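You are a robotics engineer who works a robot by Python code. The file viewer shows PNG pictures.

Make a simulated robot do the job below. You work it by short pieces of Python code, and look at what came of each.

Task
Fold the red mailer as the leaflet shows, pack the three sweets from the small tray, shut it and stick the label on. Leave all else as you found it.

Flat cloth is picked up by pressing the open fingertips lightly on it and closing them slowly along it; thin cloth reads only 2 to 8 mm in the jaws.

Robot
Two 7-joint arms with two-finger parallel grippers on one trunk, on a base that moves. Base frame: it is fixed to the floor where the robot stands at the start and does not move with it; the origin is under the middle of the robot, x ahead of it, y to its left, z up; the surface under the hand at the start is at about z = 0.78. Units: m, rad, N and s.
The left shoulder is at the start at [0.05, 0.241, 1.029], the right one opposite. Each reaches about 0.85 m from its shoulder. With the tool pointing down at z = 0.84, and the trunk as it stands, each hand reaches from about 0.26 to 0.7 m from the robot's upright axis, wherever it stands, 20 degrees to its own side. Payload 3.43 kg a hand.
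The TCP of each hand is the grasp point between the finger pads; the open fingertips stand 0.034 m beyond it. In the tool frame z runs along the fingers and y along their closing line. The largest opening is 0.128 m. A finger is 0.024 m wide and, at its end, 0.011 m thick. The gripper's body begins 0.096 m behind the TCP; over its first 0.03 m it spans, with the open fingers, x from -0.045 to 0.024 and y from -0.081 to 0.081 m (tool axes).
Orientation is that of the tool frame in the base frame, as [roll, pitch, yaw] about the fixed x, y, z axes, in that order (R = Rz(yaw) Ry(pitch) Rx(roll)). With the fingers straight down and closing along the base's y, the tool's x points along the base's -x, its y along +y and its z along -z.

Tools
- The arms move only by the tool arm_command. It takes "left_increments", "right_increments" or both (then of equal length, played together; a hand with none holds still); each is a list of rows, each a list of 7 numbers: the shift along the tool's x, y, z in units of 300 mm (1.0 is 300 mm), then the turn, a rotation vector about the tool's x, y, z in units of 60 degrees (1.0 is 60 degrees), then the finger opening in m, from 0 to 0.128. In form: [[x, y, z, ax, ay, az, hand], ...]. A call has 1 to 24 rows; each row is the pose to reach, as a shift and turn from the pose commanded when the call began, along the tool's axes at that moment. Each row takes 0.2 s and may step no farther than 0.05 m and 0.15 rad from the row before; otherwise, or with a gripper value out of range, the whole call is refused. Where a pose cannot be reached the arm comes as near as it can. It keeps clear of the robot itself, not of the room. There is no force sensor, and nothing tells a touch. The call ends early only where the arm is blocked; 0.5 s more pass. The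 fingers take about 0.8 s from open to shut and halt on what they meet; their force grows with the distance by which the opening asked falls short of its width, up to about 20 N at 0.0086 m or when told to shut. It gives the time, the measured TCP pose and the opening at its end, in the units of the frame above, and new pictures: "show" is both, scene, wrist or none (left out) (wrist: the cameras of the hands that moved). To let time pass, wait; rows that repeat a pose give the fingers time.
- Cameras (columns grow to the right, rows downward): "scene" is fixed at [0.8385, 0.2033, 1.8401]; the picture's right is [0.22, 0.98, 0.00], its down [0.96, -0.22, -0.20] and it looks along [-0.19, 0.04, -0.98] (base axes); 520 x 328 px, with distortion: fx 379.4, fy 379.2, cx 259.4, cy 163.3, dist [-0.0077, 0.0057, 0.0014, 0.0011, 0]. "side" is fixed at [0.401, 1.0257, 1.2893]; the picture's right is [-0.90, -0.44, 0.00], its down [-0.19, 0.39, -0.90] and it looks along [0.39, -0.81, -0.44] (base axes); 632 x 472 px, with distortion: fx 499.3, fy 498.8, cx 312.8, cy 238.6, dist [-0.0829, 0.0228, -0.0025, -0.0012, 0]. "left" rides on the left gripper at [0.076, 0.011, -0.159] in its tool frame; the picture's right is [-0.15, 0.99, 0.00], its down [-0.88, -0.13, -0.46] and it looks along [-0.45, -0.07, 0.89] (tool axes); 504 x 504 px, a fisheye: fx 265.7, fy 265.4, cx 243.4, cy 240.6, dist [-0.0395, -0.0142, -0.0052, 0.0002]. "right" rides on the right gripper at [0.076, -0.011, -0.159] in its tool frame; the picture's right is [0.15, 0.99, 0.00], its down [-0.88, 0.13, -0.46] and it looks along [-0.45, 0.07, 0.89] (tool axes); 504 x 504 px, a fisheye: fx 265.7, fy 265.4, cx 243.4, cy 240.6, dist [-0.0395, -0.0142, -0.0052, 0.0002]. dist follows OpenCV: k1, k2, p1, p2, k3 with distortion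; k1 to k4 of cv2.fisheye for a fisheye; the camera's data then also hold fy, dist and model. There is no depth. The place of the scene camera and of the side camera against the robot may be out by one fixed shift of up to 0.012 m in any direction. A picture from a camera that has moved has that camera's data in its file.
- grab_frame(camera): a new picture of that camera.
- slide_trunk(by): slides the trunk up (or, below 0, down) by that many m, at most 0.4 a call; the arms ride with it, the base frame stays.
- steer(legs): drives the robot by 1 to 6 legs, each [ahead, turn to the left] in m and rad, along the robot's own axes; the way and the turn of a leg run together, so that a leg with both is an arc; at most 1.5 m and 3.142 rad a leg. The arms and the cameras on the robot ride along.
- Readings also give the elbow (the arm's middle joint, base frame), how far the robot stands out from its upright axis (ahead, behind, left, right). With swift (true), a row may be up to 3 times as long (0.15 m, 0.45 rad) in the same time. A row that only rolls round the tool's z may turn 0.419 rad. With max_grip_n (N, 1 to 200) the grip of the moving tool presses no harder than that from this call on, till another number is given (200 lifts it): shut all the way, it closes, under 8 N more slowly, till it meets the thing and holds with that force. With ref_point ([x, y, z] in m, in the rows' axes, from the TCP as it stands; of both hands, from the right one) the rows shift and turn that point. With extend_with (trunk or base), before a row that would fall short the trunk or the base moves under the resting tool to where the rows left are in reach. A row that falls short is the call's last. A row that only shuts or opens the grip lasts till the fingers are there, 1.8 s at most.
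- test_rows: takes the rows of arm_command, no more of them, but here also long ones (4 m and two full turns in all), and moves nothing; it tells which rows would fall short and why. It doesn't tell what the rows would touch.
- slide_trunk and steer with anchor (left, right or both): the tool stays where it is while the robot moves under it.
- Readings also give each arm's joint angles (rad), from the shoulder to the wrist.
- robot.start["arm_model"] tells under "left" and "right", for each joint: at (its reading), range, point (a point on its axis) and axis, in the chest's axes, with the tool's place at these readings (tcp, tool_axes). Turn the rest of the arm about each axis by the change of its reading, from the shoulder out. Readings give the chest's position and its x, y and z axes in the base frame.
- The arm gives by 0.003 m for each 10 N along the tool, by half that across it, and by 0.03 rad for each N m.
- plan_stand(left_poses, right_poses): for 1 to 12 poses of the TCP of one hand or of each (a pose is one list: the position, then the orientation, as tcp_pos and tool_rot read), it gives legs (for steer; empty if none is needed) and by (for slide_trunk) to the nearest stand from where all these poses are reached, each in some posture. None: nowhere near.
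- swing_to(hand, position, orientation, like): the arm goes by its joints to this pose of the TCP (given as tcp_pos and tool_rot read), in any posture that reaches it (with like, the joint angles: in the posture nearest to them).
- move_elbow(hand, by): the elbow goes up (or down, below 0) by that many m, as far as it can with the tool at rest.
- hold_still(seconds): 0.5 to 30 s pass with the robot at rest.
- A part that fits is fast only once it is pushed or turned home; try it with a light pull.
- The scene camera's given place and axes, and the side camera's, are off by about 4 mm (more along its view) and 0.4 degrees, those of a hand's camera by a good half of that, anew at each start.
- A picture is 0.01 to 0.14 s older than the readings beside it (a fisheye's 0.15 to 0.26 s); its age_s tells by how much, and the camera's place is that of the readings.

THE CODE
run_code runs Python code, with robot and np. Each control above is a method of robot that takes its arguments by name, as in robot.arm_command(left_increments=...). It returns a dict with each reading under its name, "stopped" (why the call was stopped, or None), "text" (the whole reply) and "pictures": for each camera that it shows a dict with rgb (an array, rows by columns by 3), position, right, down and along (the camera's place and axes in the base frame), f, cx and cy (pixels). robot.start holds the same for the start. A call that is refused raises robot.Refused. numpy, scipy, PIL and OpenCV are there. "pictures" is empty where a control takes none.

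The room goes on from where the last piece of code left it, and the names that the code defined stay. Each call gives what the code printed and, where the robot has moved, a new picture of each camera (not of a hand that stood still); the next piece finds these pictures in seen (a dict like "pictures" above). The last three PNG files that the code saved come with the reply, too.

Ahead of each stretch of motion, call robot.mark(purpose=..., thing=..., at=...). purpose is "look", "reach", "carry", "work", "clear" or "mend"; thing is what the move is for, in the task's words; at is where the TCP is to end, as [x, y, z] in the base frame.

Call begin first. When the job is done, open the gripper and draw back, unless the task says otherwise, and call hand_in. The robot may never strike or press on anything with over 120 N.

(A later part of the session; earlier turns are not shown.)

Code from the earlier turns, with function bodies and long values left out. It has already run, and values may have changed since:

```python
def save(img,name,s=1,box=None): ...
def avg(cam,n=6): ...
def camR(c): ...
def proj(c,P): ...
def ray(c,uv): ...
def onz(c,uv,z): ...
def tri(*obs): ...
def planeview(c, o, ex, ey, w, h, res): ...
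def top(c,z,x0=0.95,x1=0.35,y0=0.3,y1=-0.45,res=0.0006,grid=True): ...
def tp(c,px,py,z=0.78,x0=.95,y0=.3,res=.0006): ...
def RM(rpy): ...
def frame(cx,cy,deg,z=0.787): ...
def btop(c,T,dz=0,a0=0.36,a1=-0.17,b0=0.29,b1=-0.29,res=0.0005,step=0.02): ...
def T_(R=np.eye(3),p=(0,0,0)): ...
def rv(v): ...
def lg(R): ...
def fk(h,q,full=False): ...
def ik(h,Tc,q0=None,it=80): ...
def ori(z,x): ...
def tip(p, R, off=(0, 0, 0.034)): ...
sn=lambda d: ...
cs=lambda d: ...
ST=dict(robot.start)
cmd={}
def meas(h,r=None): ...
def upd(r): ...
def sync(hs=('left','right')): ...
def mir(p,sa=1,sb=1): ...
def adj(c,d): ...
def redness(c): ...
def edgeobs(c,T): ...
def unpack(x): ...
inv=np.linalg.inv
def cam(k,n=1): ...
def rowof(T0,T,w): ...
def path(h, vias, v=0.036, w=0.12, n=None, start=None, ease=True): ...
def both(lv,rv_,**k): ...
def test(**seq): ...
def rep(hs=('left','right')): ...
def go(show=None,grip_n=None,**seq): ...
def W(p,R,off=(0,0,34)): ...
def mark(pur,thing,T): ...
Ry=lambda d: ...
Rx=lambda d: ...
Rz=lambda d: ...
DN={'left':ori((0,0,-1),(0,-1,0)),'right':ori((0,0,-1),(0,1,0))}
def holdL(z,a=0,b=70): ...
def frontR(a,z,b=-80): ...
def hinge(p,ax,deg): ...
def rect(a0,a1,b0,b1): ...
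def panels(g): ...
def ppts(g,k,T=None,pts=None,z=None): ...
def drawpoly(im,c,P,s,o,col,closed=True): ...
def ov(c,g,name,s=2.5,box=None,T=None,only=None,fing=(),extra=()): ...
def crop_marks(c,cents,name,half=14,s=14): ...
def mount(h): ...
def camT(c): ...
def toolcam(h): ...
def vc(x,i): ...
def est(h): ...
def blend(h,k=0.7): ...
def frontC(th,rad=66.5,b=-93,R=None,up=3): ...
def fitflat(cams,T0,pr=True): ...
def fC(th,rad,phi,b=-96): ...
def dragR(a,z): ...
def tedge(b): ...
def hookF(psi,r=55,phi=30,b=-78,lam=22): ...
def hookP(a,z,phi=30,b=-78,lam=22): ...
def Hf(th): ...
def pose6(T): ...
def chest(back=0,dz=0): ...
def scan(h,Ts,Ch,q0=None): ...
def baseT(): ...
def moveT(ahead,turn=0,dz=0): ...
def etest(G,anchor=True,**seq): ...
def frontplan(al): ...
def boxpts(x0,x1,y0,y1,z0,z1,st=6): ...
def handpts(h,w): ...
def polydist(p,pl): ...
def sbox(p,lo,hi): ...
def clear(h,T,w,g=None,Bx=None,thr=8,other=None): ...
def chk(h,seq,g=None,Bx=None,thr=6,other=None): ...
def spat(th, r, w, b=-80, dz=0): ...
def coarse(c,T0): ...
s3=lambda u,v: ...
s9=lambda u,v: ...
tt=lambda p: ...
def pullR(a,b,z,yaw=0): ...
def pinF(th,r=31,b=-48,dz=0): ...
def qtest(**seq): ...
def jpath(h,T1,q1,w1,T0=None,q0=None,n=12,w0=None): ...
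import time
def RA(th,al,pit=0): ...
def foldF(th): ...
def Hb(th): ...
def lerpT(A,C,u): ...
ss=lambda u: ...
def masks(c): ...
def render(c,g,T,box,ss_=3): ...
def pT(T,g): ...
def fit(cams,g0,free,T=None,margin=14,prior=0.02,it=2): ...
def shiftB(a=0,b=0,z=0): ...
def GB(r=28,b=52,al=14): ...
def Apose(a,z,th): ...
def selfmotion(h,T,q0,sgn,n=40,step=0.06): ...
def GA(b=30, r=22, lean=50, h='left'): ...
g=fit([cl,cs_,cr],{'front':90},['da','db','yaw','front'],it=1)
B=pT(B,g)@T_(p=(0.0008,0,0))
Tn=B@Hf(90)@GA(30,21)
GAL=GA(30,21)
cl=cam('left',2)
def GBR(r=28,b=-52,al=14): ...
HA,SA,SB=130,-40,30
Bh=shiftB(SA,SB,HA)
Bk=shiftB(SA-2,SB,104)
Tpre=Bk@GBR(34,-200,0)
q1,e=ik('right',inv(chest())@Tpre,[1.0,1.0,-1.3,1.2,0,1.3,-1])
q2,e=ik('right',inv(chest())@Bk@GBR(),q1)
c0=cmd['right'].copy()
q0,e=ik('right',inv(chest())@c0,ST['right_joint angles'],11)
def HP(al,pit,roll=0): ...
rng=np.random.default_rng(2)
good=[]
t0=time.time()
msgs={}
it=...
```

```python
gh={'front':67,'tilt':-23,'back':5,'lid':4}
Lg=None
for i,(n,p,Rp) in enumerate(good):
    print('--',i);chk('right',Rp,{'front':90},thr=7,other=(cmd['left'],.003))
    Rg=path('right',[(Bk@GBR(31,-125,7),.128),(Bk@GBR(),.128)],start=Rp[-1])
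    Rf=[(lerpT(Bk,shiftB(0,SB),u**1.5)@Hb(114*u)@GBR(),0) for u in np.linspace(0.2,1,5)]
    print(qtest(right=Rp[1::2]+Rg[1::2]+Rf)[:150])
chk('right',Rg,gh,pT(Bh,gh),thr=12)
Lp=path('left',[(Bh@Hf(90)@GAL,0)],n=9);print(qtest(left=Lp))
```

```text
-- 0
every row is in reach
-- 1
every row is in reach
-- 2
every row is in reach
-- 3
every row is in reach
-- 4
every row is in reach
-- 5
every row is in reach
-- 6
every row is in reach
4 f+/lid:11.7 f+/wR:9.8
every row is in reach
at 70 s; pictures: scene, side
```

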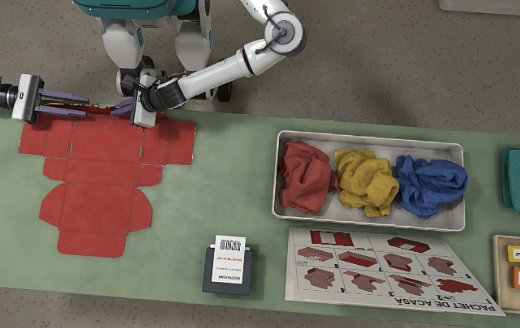

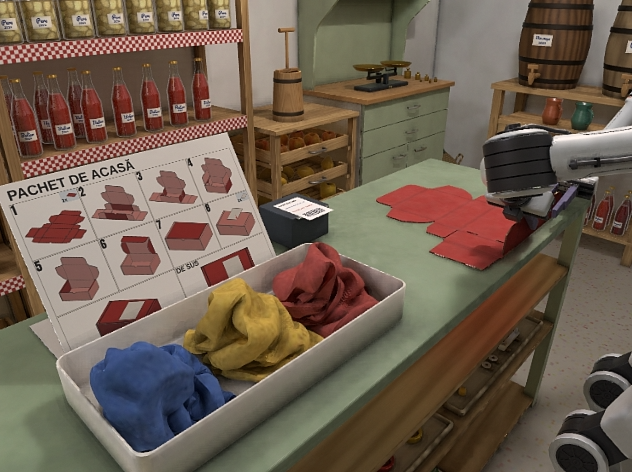

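```python
Rp=good[3][2]
Ls=[];gs=[];Bs=[]
for u in np.linspace(0,1,11)[1:]:
    s_=ss(u/0.7);z_=HA*ss((u-0.1)/0.9);M=shiftB(SA*s_,SB*s_,z_);tl=-np.degrees(np.arcsin(z_/402))*1.2
    Ls.append((M@Hf(90)@GAL,0));gg={'front':90+tl,'tilt':tl,'back':-tl*.2,'lid':-tl*.15};gs.append(gg);Bs.append(pT(M,gg))
chk('right',[Rp[-1]]*10,gs,Bs,thr=12)
mark('reach','red mailer: back wall',Rp[-1][0])
r=go(right=Rp)
mark('carry','red mailer: raise it for the back wall',Ls[-1][0])
r=go(left=Ls)
cl,cr,cs_,cd=cam('left',2),cam('right',2),cam('scene',2),cam('side',2)
g=fit([cl,cs_,cr],gh,['tilt','back','lid','roll','da'],T=Bh,it=1)
ov(cr,g,'a.png',2.5,(0,0,504,340),T=pT(Bh,g),fing=('left','right'))
```

```text
right tcp [  71.8 -202.5  106.6] err [-0.7  1.   1.1] rot [0.  0.  0.1] w 0.126 q [ 0.99  0.82 -1.36  0.78 -0.13  1.6  -0.44] elb [-199. -412.  232.]
left tcp [-109.3   80.9  183.9] err [-0.8  3.   0.6] rot [-0.  -0.1  0.1] w 0.0027 q [ 1.7   0.99 -1.77  2.25 -1.14  0.66 -0.58] elb [-230.  532.  372.]
{'tilt': -22.0, 'back': 5.3, 'lid': -1.1, 'roll': 0.2, 'da': 2.3}
at 79 s; pictures: scene, right, left, side, a.png
```

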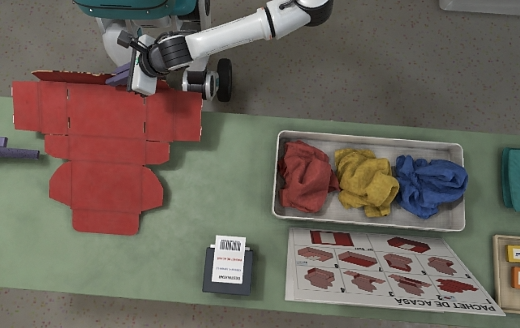

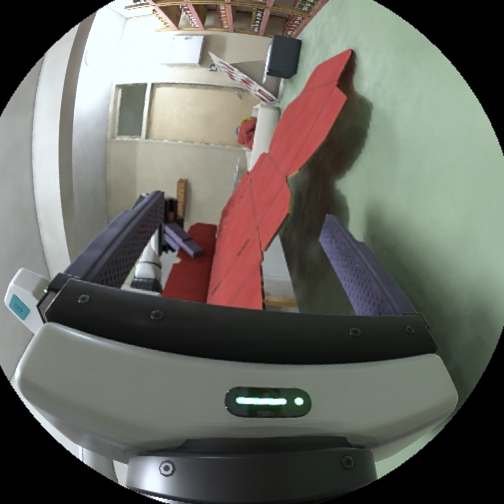

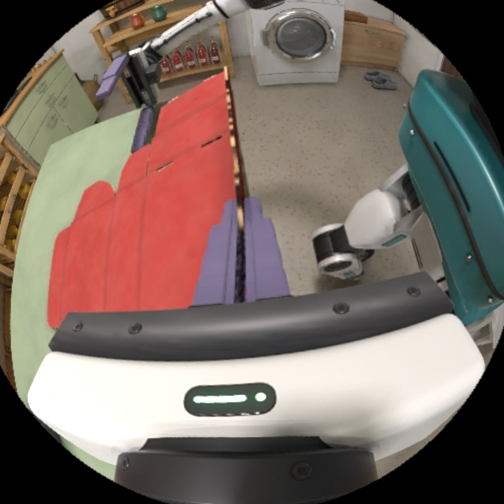

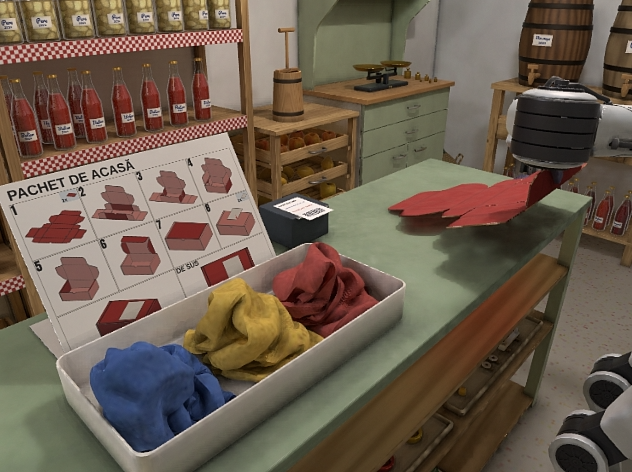

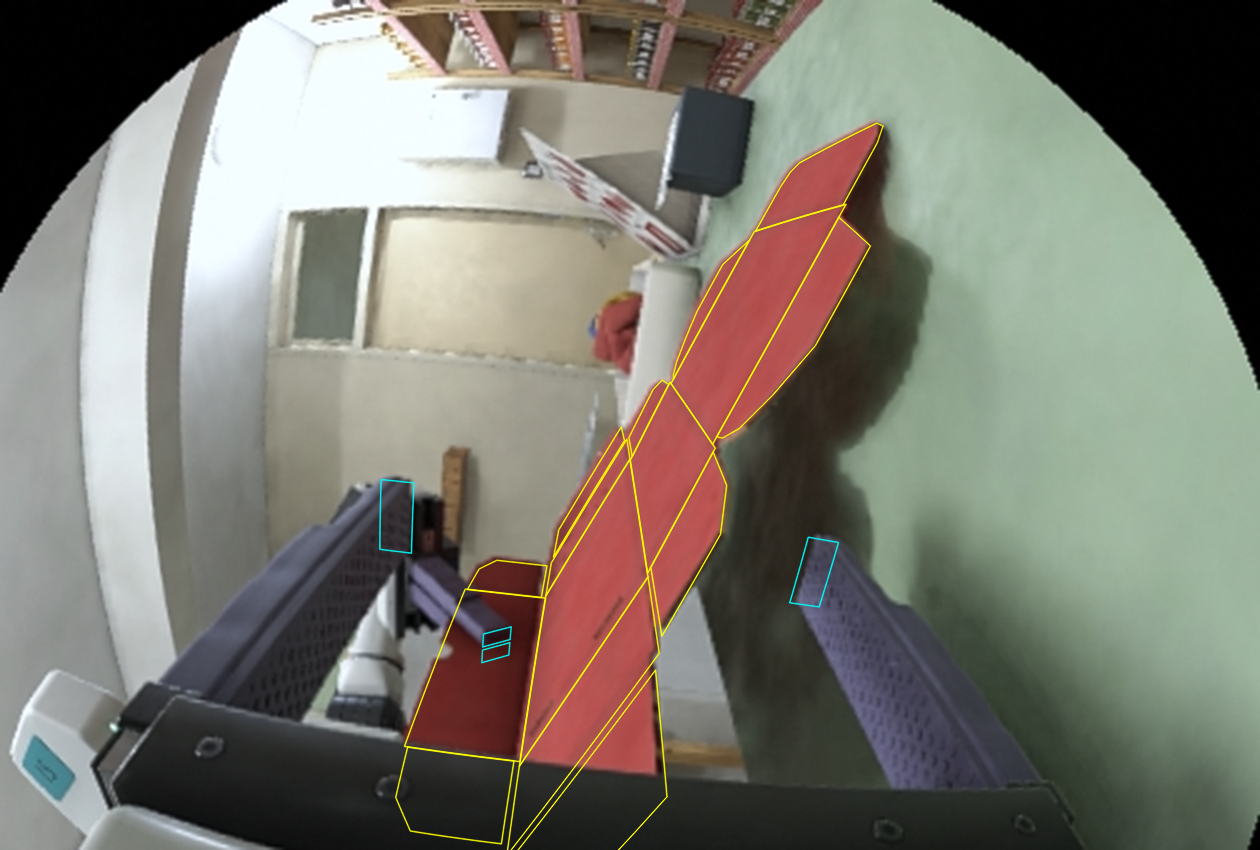

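```python
blend('right',0.6);Bk=shiftB(SA-1.5,SB+1,104)
Rg=path('right',[(Bk@GBR(31,-125,7),.128),(Bk@GBR(27,-52,14),.128)])
chk('right',Rg,g,pT(Bh,g),thr=12)
mark('reach','red mailer: back wall',Rg[-1][0])
Tg=Rg[-1][0]
r=go(right=Rg+[(Tg,w) for w in(.10,.07,.045,.025,.01,0,0)])
cl,cr,cs_=cam('left',2),cam('right',2),cam('scene',2)
g=fit([cl,cs_,cr],{'front':79,'tilt':-11,'back':11,'lid':-8},['tilt','back','lid','roll','da','db'],T=Bh,it=1)
ov(cl,g,'a.png',2.5,(0,0,504,340),T=pT(Bh,g),fing=('left','right'))
```

```text
blend right [0.5 0.6 0.8]
4 body/beR:11.3
right tcp [ 73.3 -49.7 105.3] err [-0.4  0.9 -0.2] rot [0.1 0.4 0.2] w 0.0025 q [ 1.06  0.49 -1.4   0.7  -0.24  1.58 -0.38] elb [-142. -324.  224.]
{'tilt': -9.0, 'back': 13.0, 'lid': -8.0, 'roll': 0.2, 'da': 0.6, 'db': -0.0}
at 84 s; pictures: scene, right, side, a.png
```

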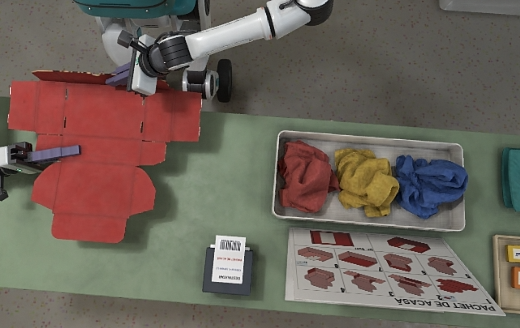

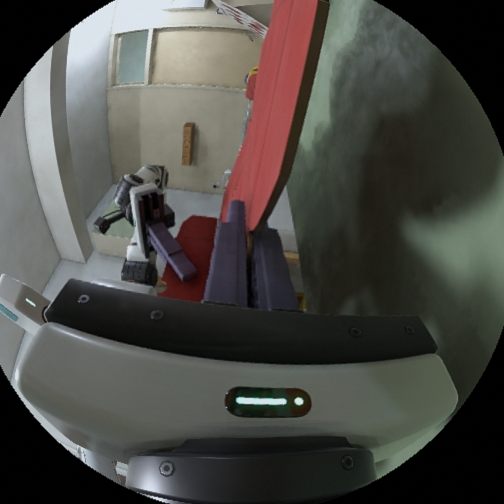

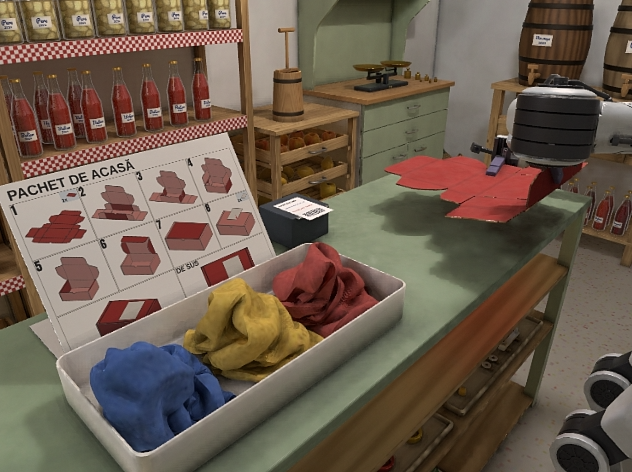

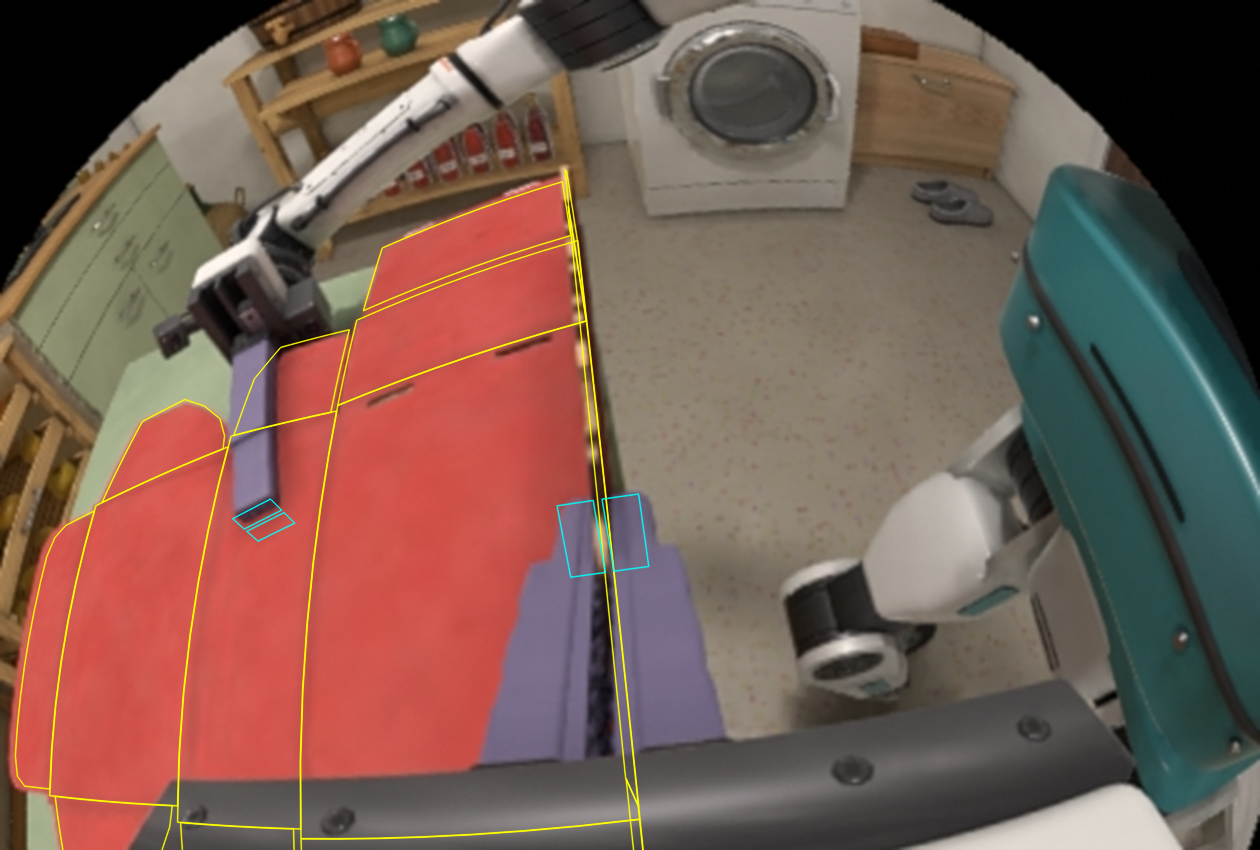

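```python
tl0=-np.degrees(np.arcsin(26/137));F0=Bh@Hf(-tl0)
GBc=inv(F0@Hb(-tl0))@cmd['right'];GAc=inv(F0@Hf(90+tl0))@cmd['left']
print(np.round(GBc[:3,3]*1000,1),np.round(GBR(27)[:3,3]*1000,1),np.round((GAc-GAL)[:3,3]*1000,1))
B2=shiftB(12,SB,0);Ls=[];Rs=[];gs=[];Bs=[]
for u in np.linspace(0,1,19)[1:]:
    v_=u-0.35*np.sin(2*np.pi*u)/(2*np.pi);d_=ss((u-.1)/.75)
    tl=tl0*(1-ss(u/0.6));F=shiftB(SA+(12-SA)*ss(u),SB,HA*(1-d_)+0.5*d_)@Hf(-tl)
    fr=(90+tl0)*(1-u)+74*u;bk=-tl0+(114+tl0)*v_
    Ls.append((F@Hf(fr)@GAc,0));Rs.append((F@Hb(bk)@GBc,0));gs.append({'front':fr,'back':bk,'lid':3*(bk>95)});Bs.append(F)
def chk2(h,seq,gs,Bs,skip,thr=10,other=None):
    for i,(T,w) in enumerate(seq):
        o=other[min(i,len(other)-1)] if isinstance(other,list) else other
        c=[t for t in clear(h,T,max(w,.003),gs[min(i,len(gs)-1)] if isinstance(gs,list) else gs,Bs[min(i,len(Bs)-1)] if isinstance(Bs,list) else Bs,thr,o) if not(t[0][0]=='f' and t[1] in skip)]
        if c: print(h,i,' '.join('%s/%s:%g'%t for t in c))
chk2('left',Ls,gs,Bs,('front','feL'),12,Rs);chk2('right',Rs,gs,Bs,('back','beR','lid','wR'),10)
test(left=Ls,right=Rs)
```

```text
[116.2 -80.6   1.5] [115.2 -81.6   1.5] [0. 0. 0.]
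right 0 body/beR:9.8
right 1 body/beR:9.8
right 2 body/beR:9.8
right 3 body/beR:9.8
right 4 body/beR:9.8
right 5 body/beR:9.8
right 6 body/beR:9.8
right 7 body/beR:9.8
right 8 body/beR:9.8
right 9 body/beR:9.8
right 10 body/beR:9.8
right 11 body/beR:9.8
right 12 body/beR:9.8
right 13 body/beR:9.8
right 14 body/beR:9.8
right 15 body/beR:9.8
right 16 body/beR:9.8
right 17 body/beR:9.8 body/iR:9
TEST 18 every row is in reach
at 84 s; pictures: scene, side
```

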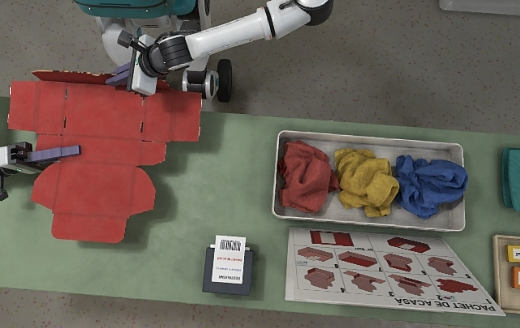

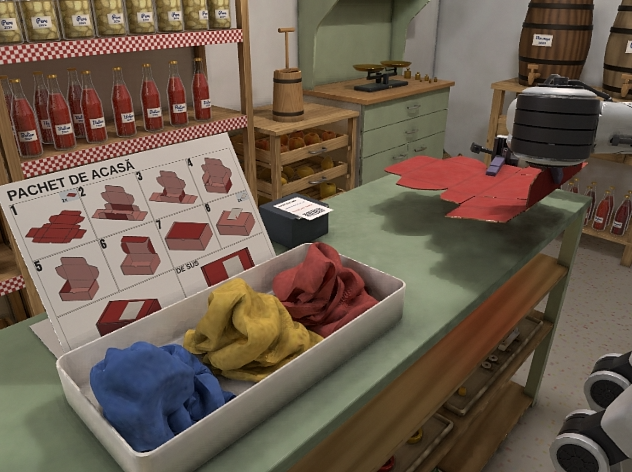

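```python
Ls=[];Rs=[]
for u in np.linspace(0,1,18)[1:]:
    v_=u-0.35*np.sin(2*np.pi*u)/(2*np.pi);d_=ss((u-.1)/.8)
    tl=tl0*(1-ss(u/0.6));F=shiftB(SA+(12-SA)*ss(u),SB,HA*(1-d_)+0.3*d_)@Hf(-tl)
    fr=(90+tl0)*(1-u)+80*u;bk=-tl0+(105+tl0)*v_
    Ls.append((F@Hf(fr)@GAc,0));Rs.append((F@Hb(bk)@GBc,0))
mark('work','red mailer: fold the back wall up',Rs[-1][0])
r=go(left=Ls,right=Rs);B=B2
r=go(right=[(Rs[-1][0],0.055)])
cl,cr,cs_,cd=cam('left',2),cam('right',2),cam('scene',2),cam('side',2)
g=fit([cl,cs_,cr,cd],{'front':80,'back':90},['back','lid','da','db','yaw','tilt'],it=1)
ov(cr,g,'a.png',2.5,(0,0,504,340),T=pT(B,g),fing=('left','right'))
ov(cd,g,'b.png',4,(370,70,632,290),T=pT(B,g))
```

```text
left tcp [-67.3  77.9  53.9] err [-1.8 -0.   1.1] rot [-0.1  0.1  0.1] w 0.0027 q [ 1.43  0.88 -1.92  2.06 -1.43  0.37 -0.79] elb [-209.  515.  312.]
right tcp [ 68.5 -50.9  46.8] err [ 0.3 -0.3 -1.1] rot [ 0.2 -0.2 -0.1] w 0.0025 q [ 0.81  0.75 -1.13  1.25 -0.58  1.   -2.02] elb [-209. -393.  191.]
right tcp [ 54.6 -81.   47.8] err [-1.5 -0.4 -0.1] rot [ 0.   0.2 -0.1] w 0.0548 q [ 0.81  0.75 -1.13  1.25 -0.58  1.   -2.01] elb [-224. -424.  194.]
{'back': 86.3, 'lid': -4.8, 'da': 0.5, 'db': -3.8, 'yaw': -0.8, 'tilt': 1.8}
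at 88 s; pictures: scene, right, left, side, a.png, b.png
```

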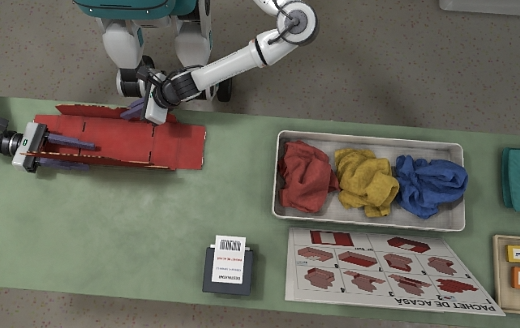

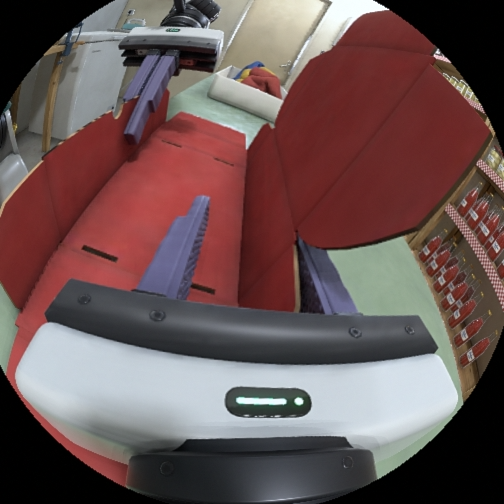

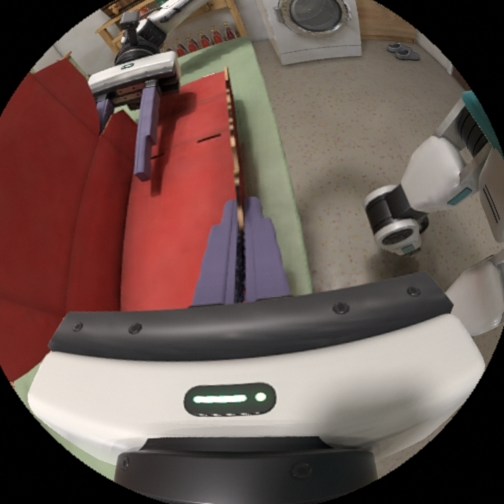

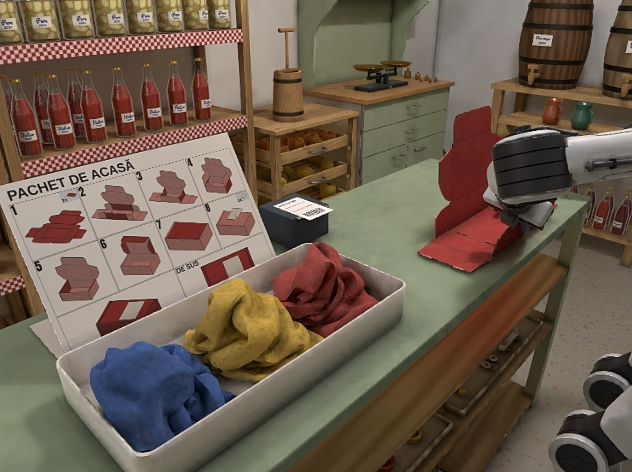

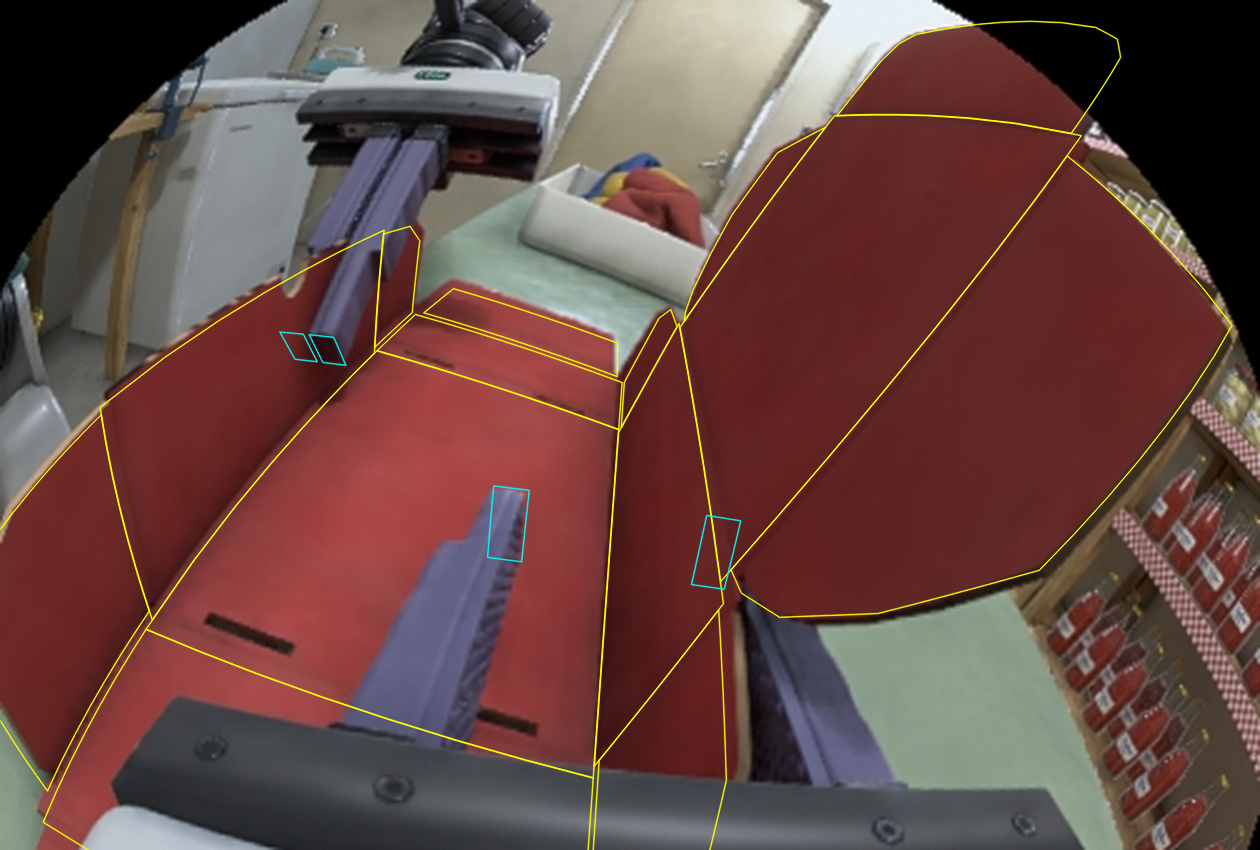

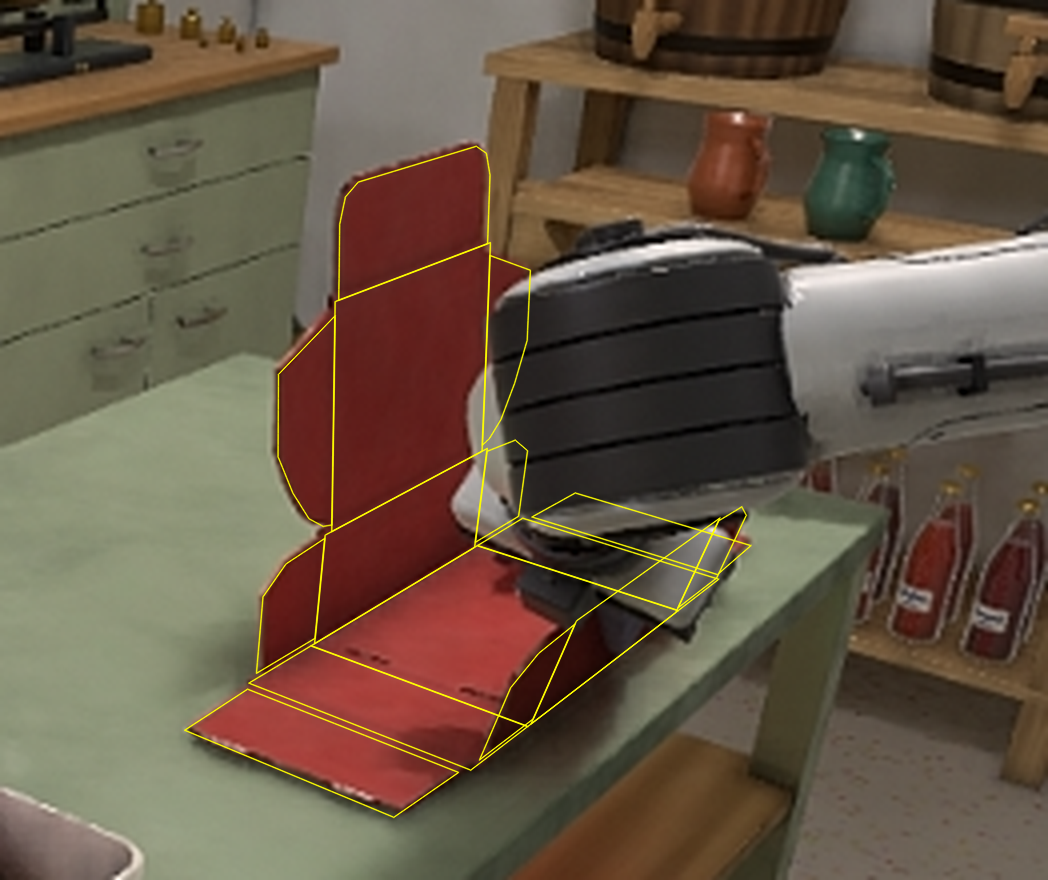

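```python
g=fit([cl,cs_,cr,cd],g,['dz','roll','tilt','db','da','yaw','back','lid','front'],it=1)
ov(cr,g,'a.png',2.5,(0,0,504,340),T=pT(B,g),fing=('left','right'))
ov(cl,g,'b.png',2.5,(0,0,504,340),T=pT(B,g),fing=('left','right'))
ov(cs_,g,'c.png',5,(0,80,240,200),T=pT(B,g))
```

```text
{'dz': 0.9, 'roll': -0.0, 'tilt': 1.6, 'db': -3.8, 'da': 0.5, 'yaw': -0.7, 'back': 86.2, 'lid': -4.4, 'front': 78.7}
at 88 s; pictures: a.png, b.png, c.png
```

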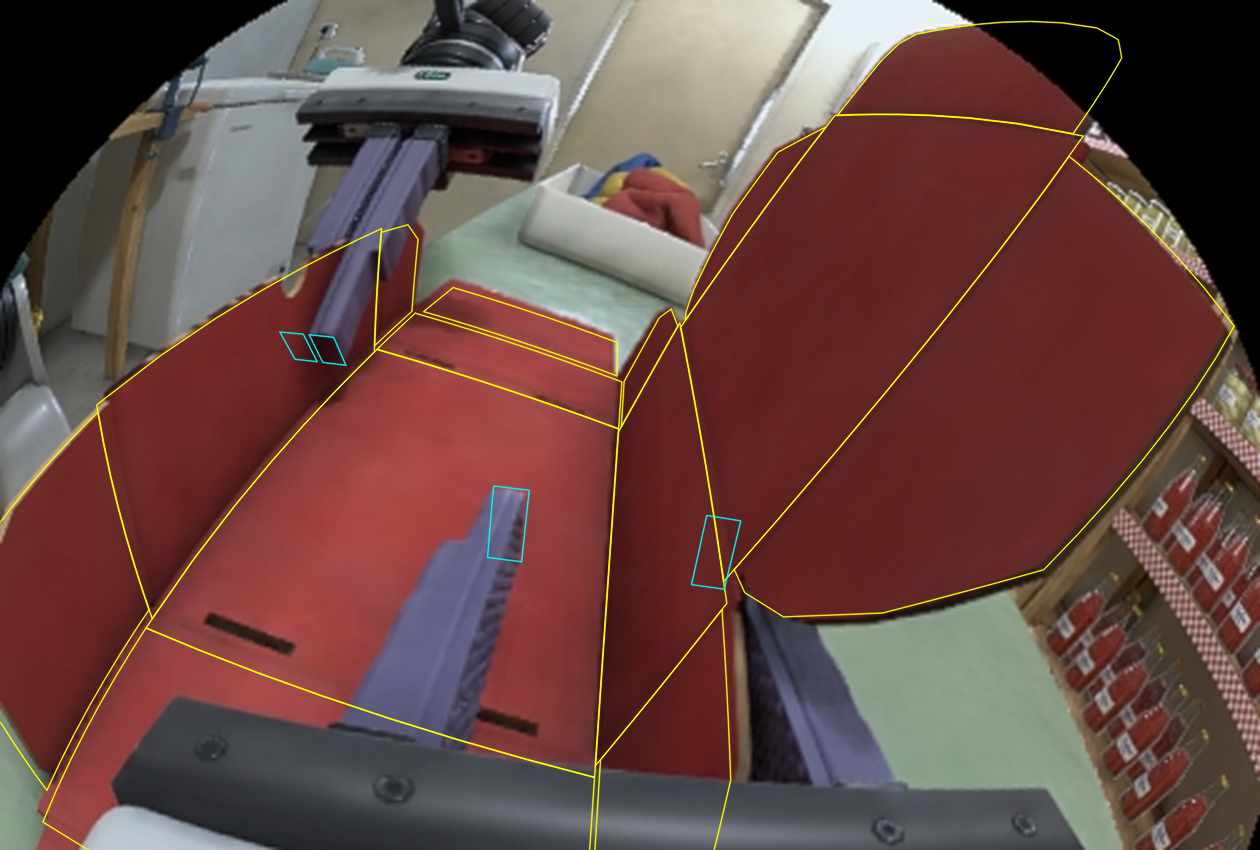

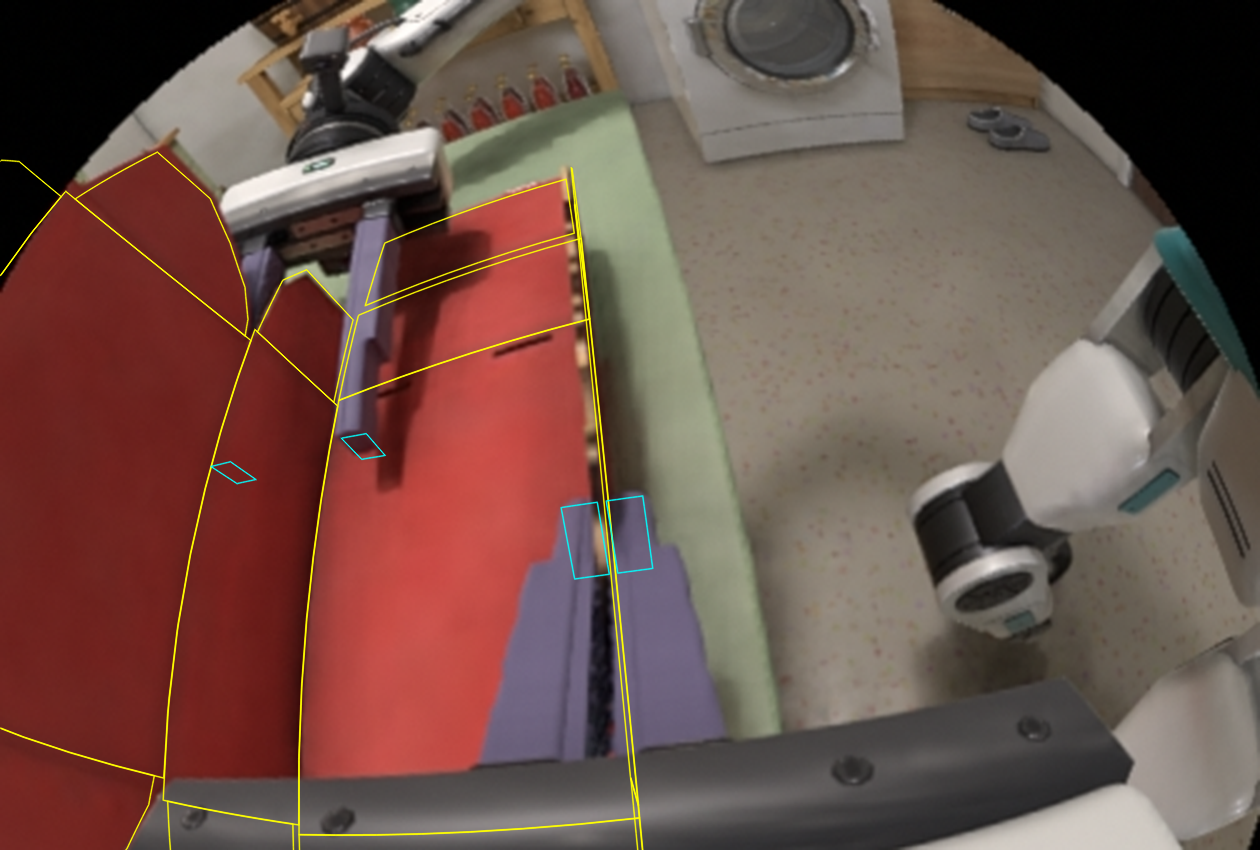

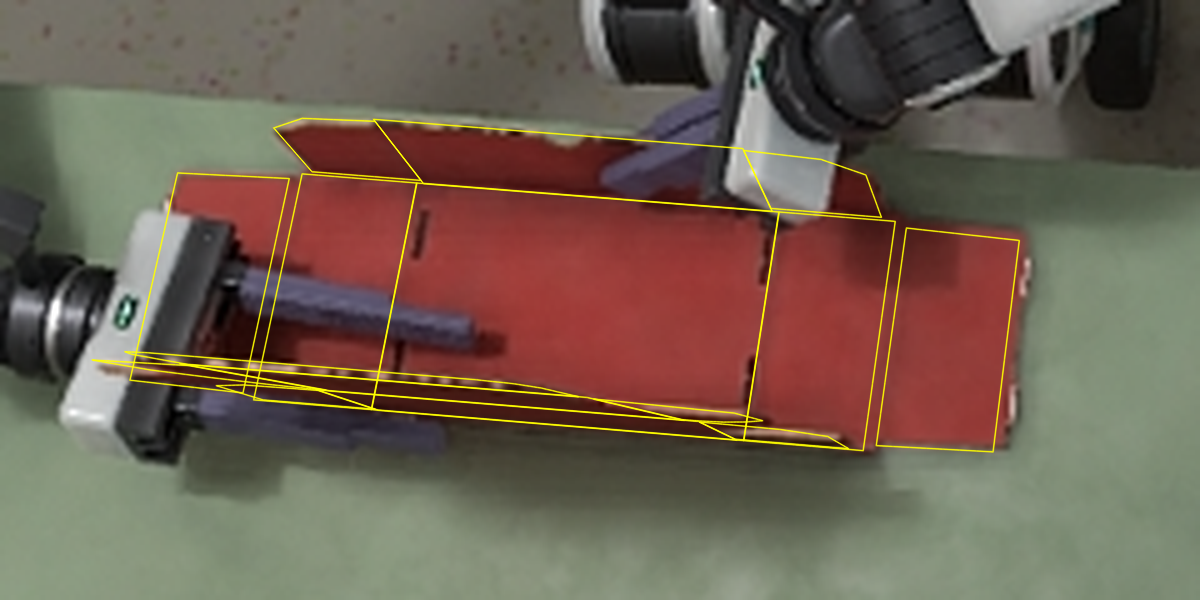

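```python
Bprev=B.copy();B=pT(B,{'da':0.5,'db':-3.8,'yaw':-0.7})
GAc=inv(B@Hf(80))@cmd['left']
def earpose(h,af,bf,an,bn,z=42,lean=50):
    # leading inner corners of the far and the near finger
    s=1 if h=='left' else -1
    d=np.array([af-an,bf-bn]);w=np.linalg.norm(d);yaw=np.degrees(np.arctan2(d[1],d[0]))
    return (W(((af+an)/2,(bf+bn)/2,z),Rz(yaw)@Rx(-lean*s)@DN[h],(12,0,33.5)),min(w/1000,0.128))
def earpts(e,Hb_,Hf_,s,rho=52):
    rr=rho-11*ss((e-80)/20)   # past 90 degrees the outer corner leads
    b=103.5+rr*cs(e)+1.5*sn(e);return (Hb_-rho*sn(e)+1.5*cs(e),b*s,Hf_+rho*sn(e)-1.5*cs(e),b*s)
def earplan(h,Hb_,Hf_,emax=111):
    s=1 if h=='left' else -1
    v=[earpose(h,79,147*s,-45,176*s),earpose(h,62,147*s,-62,176*s),earpose(h,46,146*s,-78,175*s),earpose(h,45,146*s,-81,152*s)]
    g_=[(0,0),(0,12),(0,32),(0,33)]
    sw=[earpose(h,43,145*s,-62,152*s),earpose(h,40,143*s,-43,147*s)]+[earpose(h,*earpts(e,Hb_,Hf_,s)) for e in(48,60,74,88,100,emax-2,emax)]
    return v,sw
v,sw=earplan('right',70.3,-69.2)
Rp=path('right',[(W((54,-120,40),Rz(4)@Ry(-8)@Rx(64)@DN['right'],(12,0,33.5)),.06),v[0]]);n0=len(Rp)
Rp+=v[1:3]+path('right',v[3:],start=v[2],n=2)+sw
Lp=[(B@Hf(80+9*ss((i+1)/6))@GAc,0) for i in range(6)]
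G={'front':89,'back':87.5,'lid':-4}
gs=[G]*n0+[dict(G,feR=f,beR=b_) for f,b_ in((0,14),(0,33),(0,33),(0,34),(12,37),(34,40),(48,48),(60,60),(74,74),(88,88),(100,100),(109,109),(111,111))]
chk2('right',Rp,gs,B,(),6,Lp);chk2('left',Lp,G,B,('front','feL'));test(left=Lp,right=Rp);print(n0,[round(w*1000) for T,w in Rp])
```

```text
right 6 f+/beR:1.1
right 7 f+/beR:1.3
right 8 f+/beR:0.5
right 9 f+/beR:1.1
right 10 f+/beR:1.8 f-/feR:1.9
right 11 f+/beR:0.8 f-/feR:1.3
right 12 f+/beR:-0.3 f-/feR:-0.4
right 13 f+/beR:-0.5 f-/feR:-0.6
right 14 f+/beR:-0.4 f-/feR:-0.4
right 15 f+/beR:-0.5 f-/feR:-0.5
right 16 f+/beR:-0.4 f-/feR:-0.4
right 17 f+/beR:-0.6 f-/feR:-0.5
right 18 f+/beR:-0.8 f-/feR:-0.7
TEST 19 every row is in reach
6 [55, 57, 61, 79, 104, 127, 127, 127, 127, 126, 105, 83, 64, 51, 40, 36, 37, 40, 41]
at 88 s; pictures: scene, side
```

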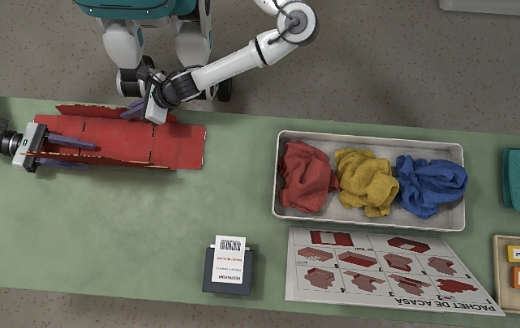

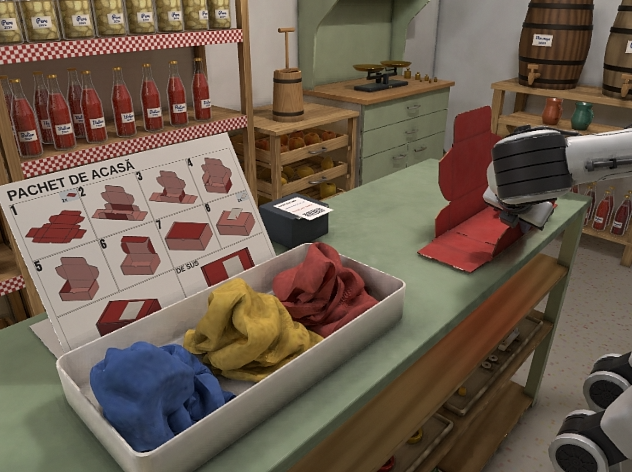

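```python
mark('work','red mailer: fold the right ears in',Rp[-1][0])
r=go(left=Lp,right=Rp[:10])
cl,cr=cam('left',2),cam('right',2)
ov(cr,gs[9],'a.png',2.5,(0,0,504,340),fing=('right',))
ov(cl,gs[9],'b.png',3.5,(20,20,340,260),fing=('right',))
```

```text
left tcp [-72.   51.2  55.4] err [-1.5  0.4  1.7] rot [-0.4 -0.   0.2] w 0.0027 q [ 1.37  0.85 -1.82  1.94 -1.16  0.53 -0.92] elb [-217.  481.  305.]
right tcp [ -17.  -182.7   52.8] err [-0.6 -0.3 -1.6] rot [ 0.1  0.  -0.1] w 0.1278 q [ 1.03  1.14 -1.35  1.66 -0.92  1.02 -1.43] elb [-264. -502.  281.]
at 91 s; pictures: scene, right, left, side, a.png, b.png
```

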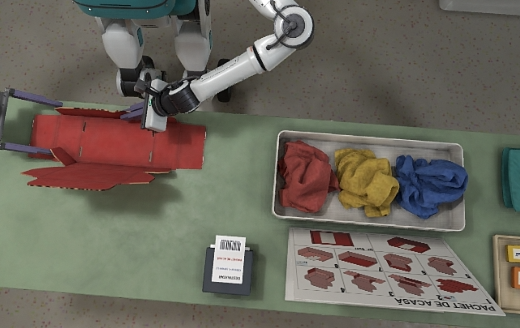

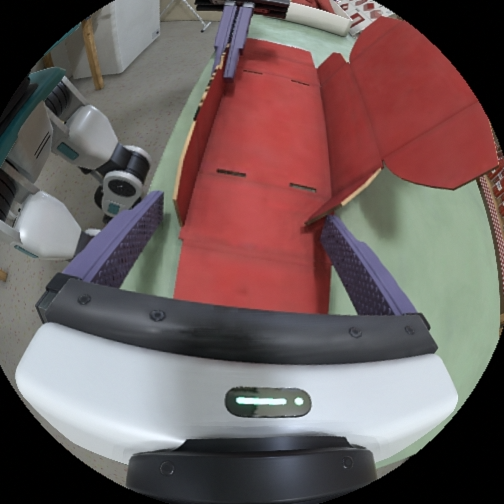

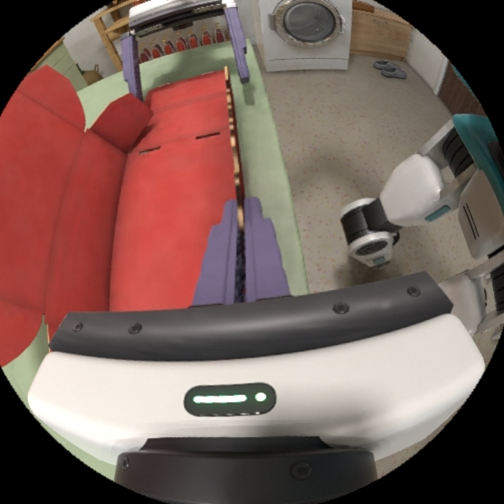

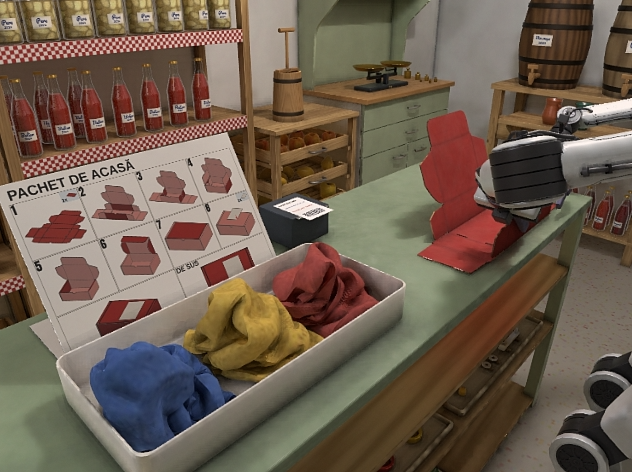

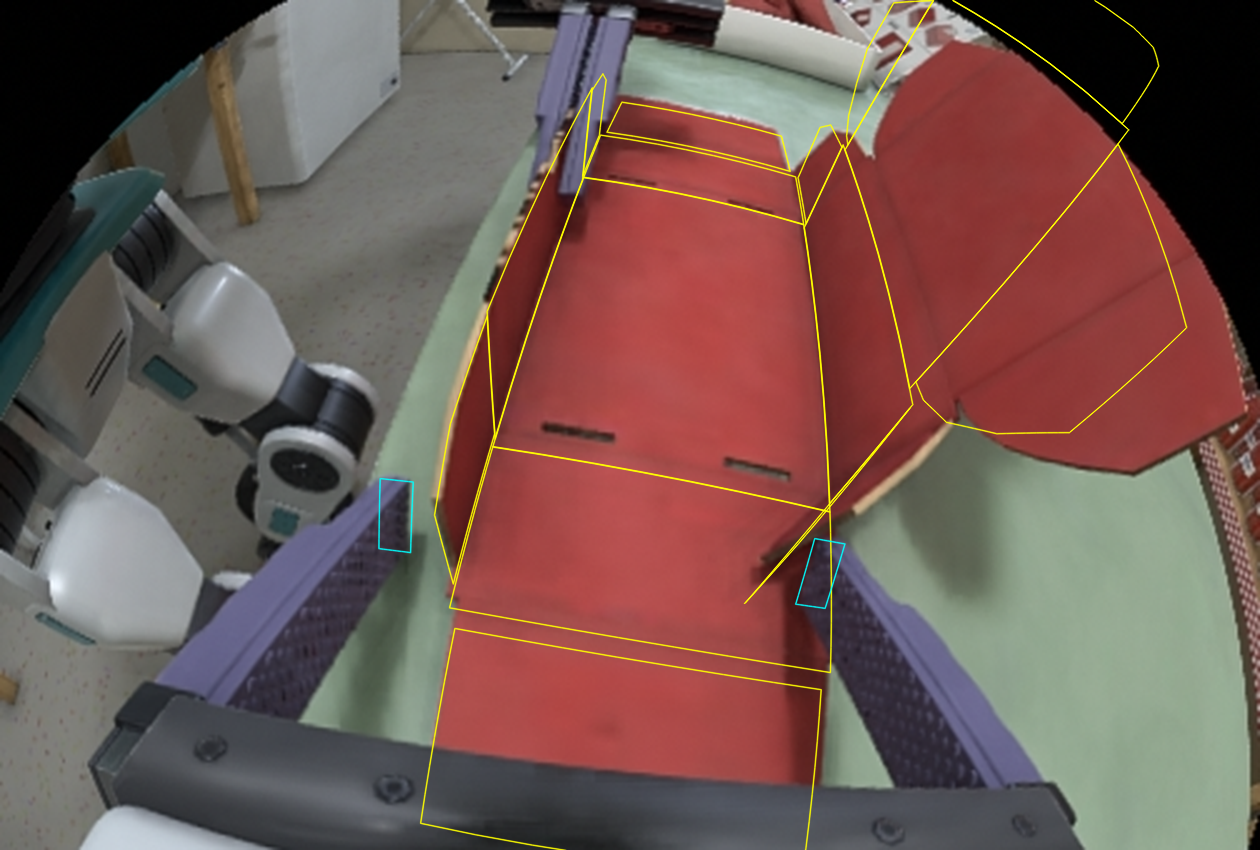

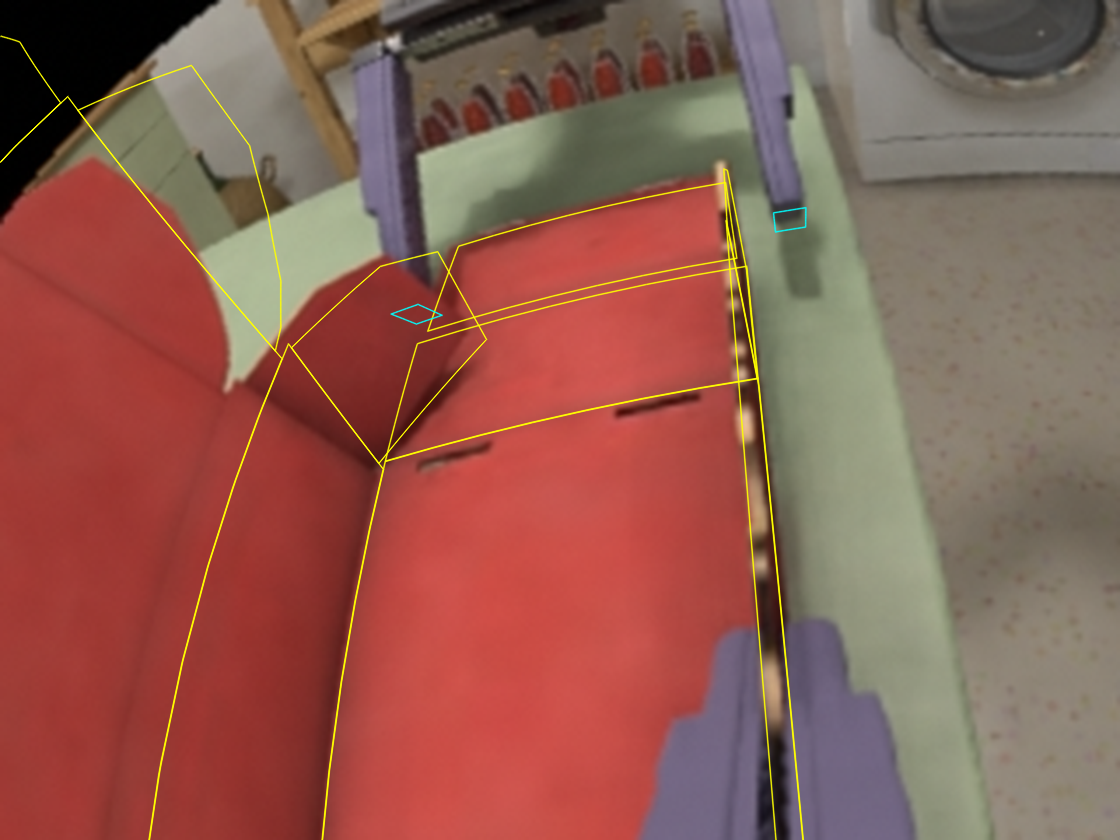

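```python
cs_,cd=cam('scene',2),cam('side',2)
g=fit([cl,cs_,cr,cd],dict(gs[9],back=70,beR=42),['back','lid','beR','tuck','da','db','yaw','tilt'],it=2)
ov(cr,g,'a.png',2.5,(0,0,504,340),T=pT(B,g),fing=('right',))
ov(cl,g,'b.png',2.5,(0,0,504,380),T=pT(B,g),fing=('right',))
```

```text
{'back': 71.6, 'lid': -4.3, 'beR': 40.5, 'tuck': -0.1, 'da': -0.4, 'db': 3.2, 'yaw': 0.5, 'tilt': 0.2}
at 91 s; pictures: a.png, b.png
```

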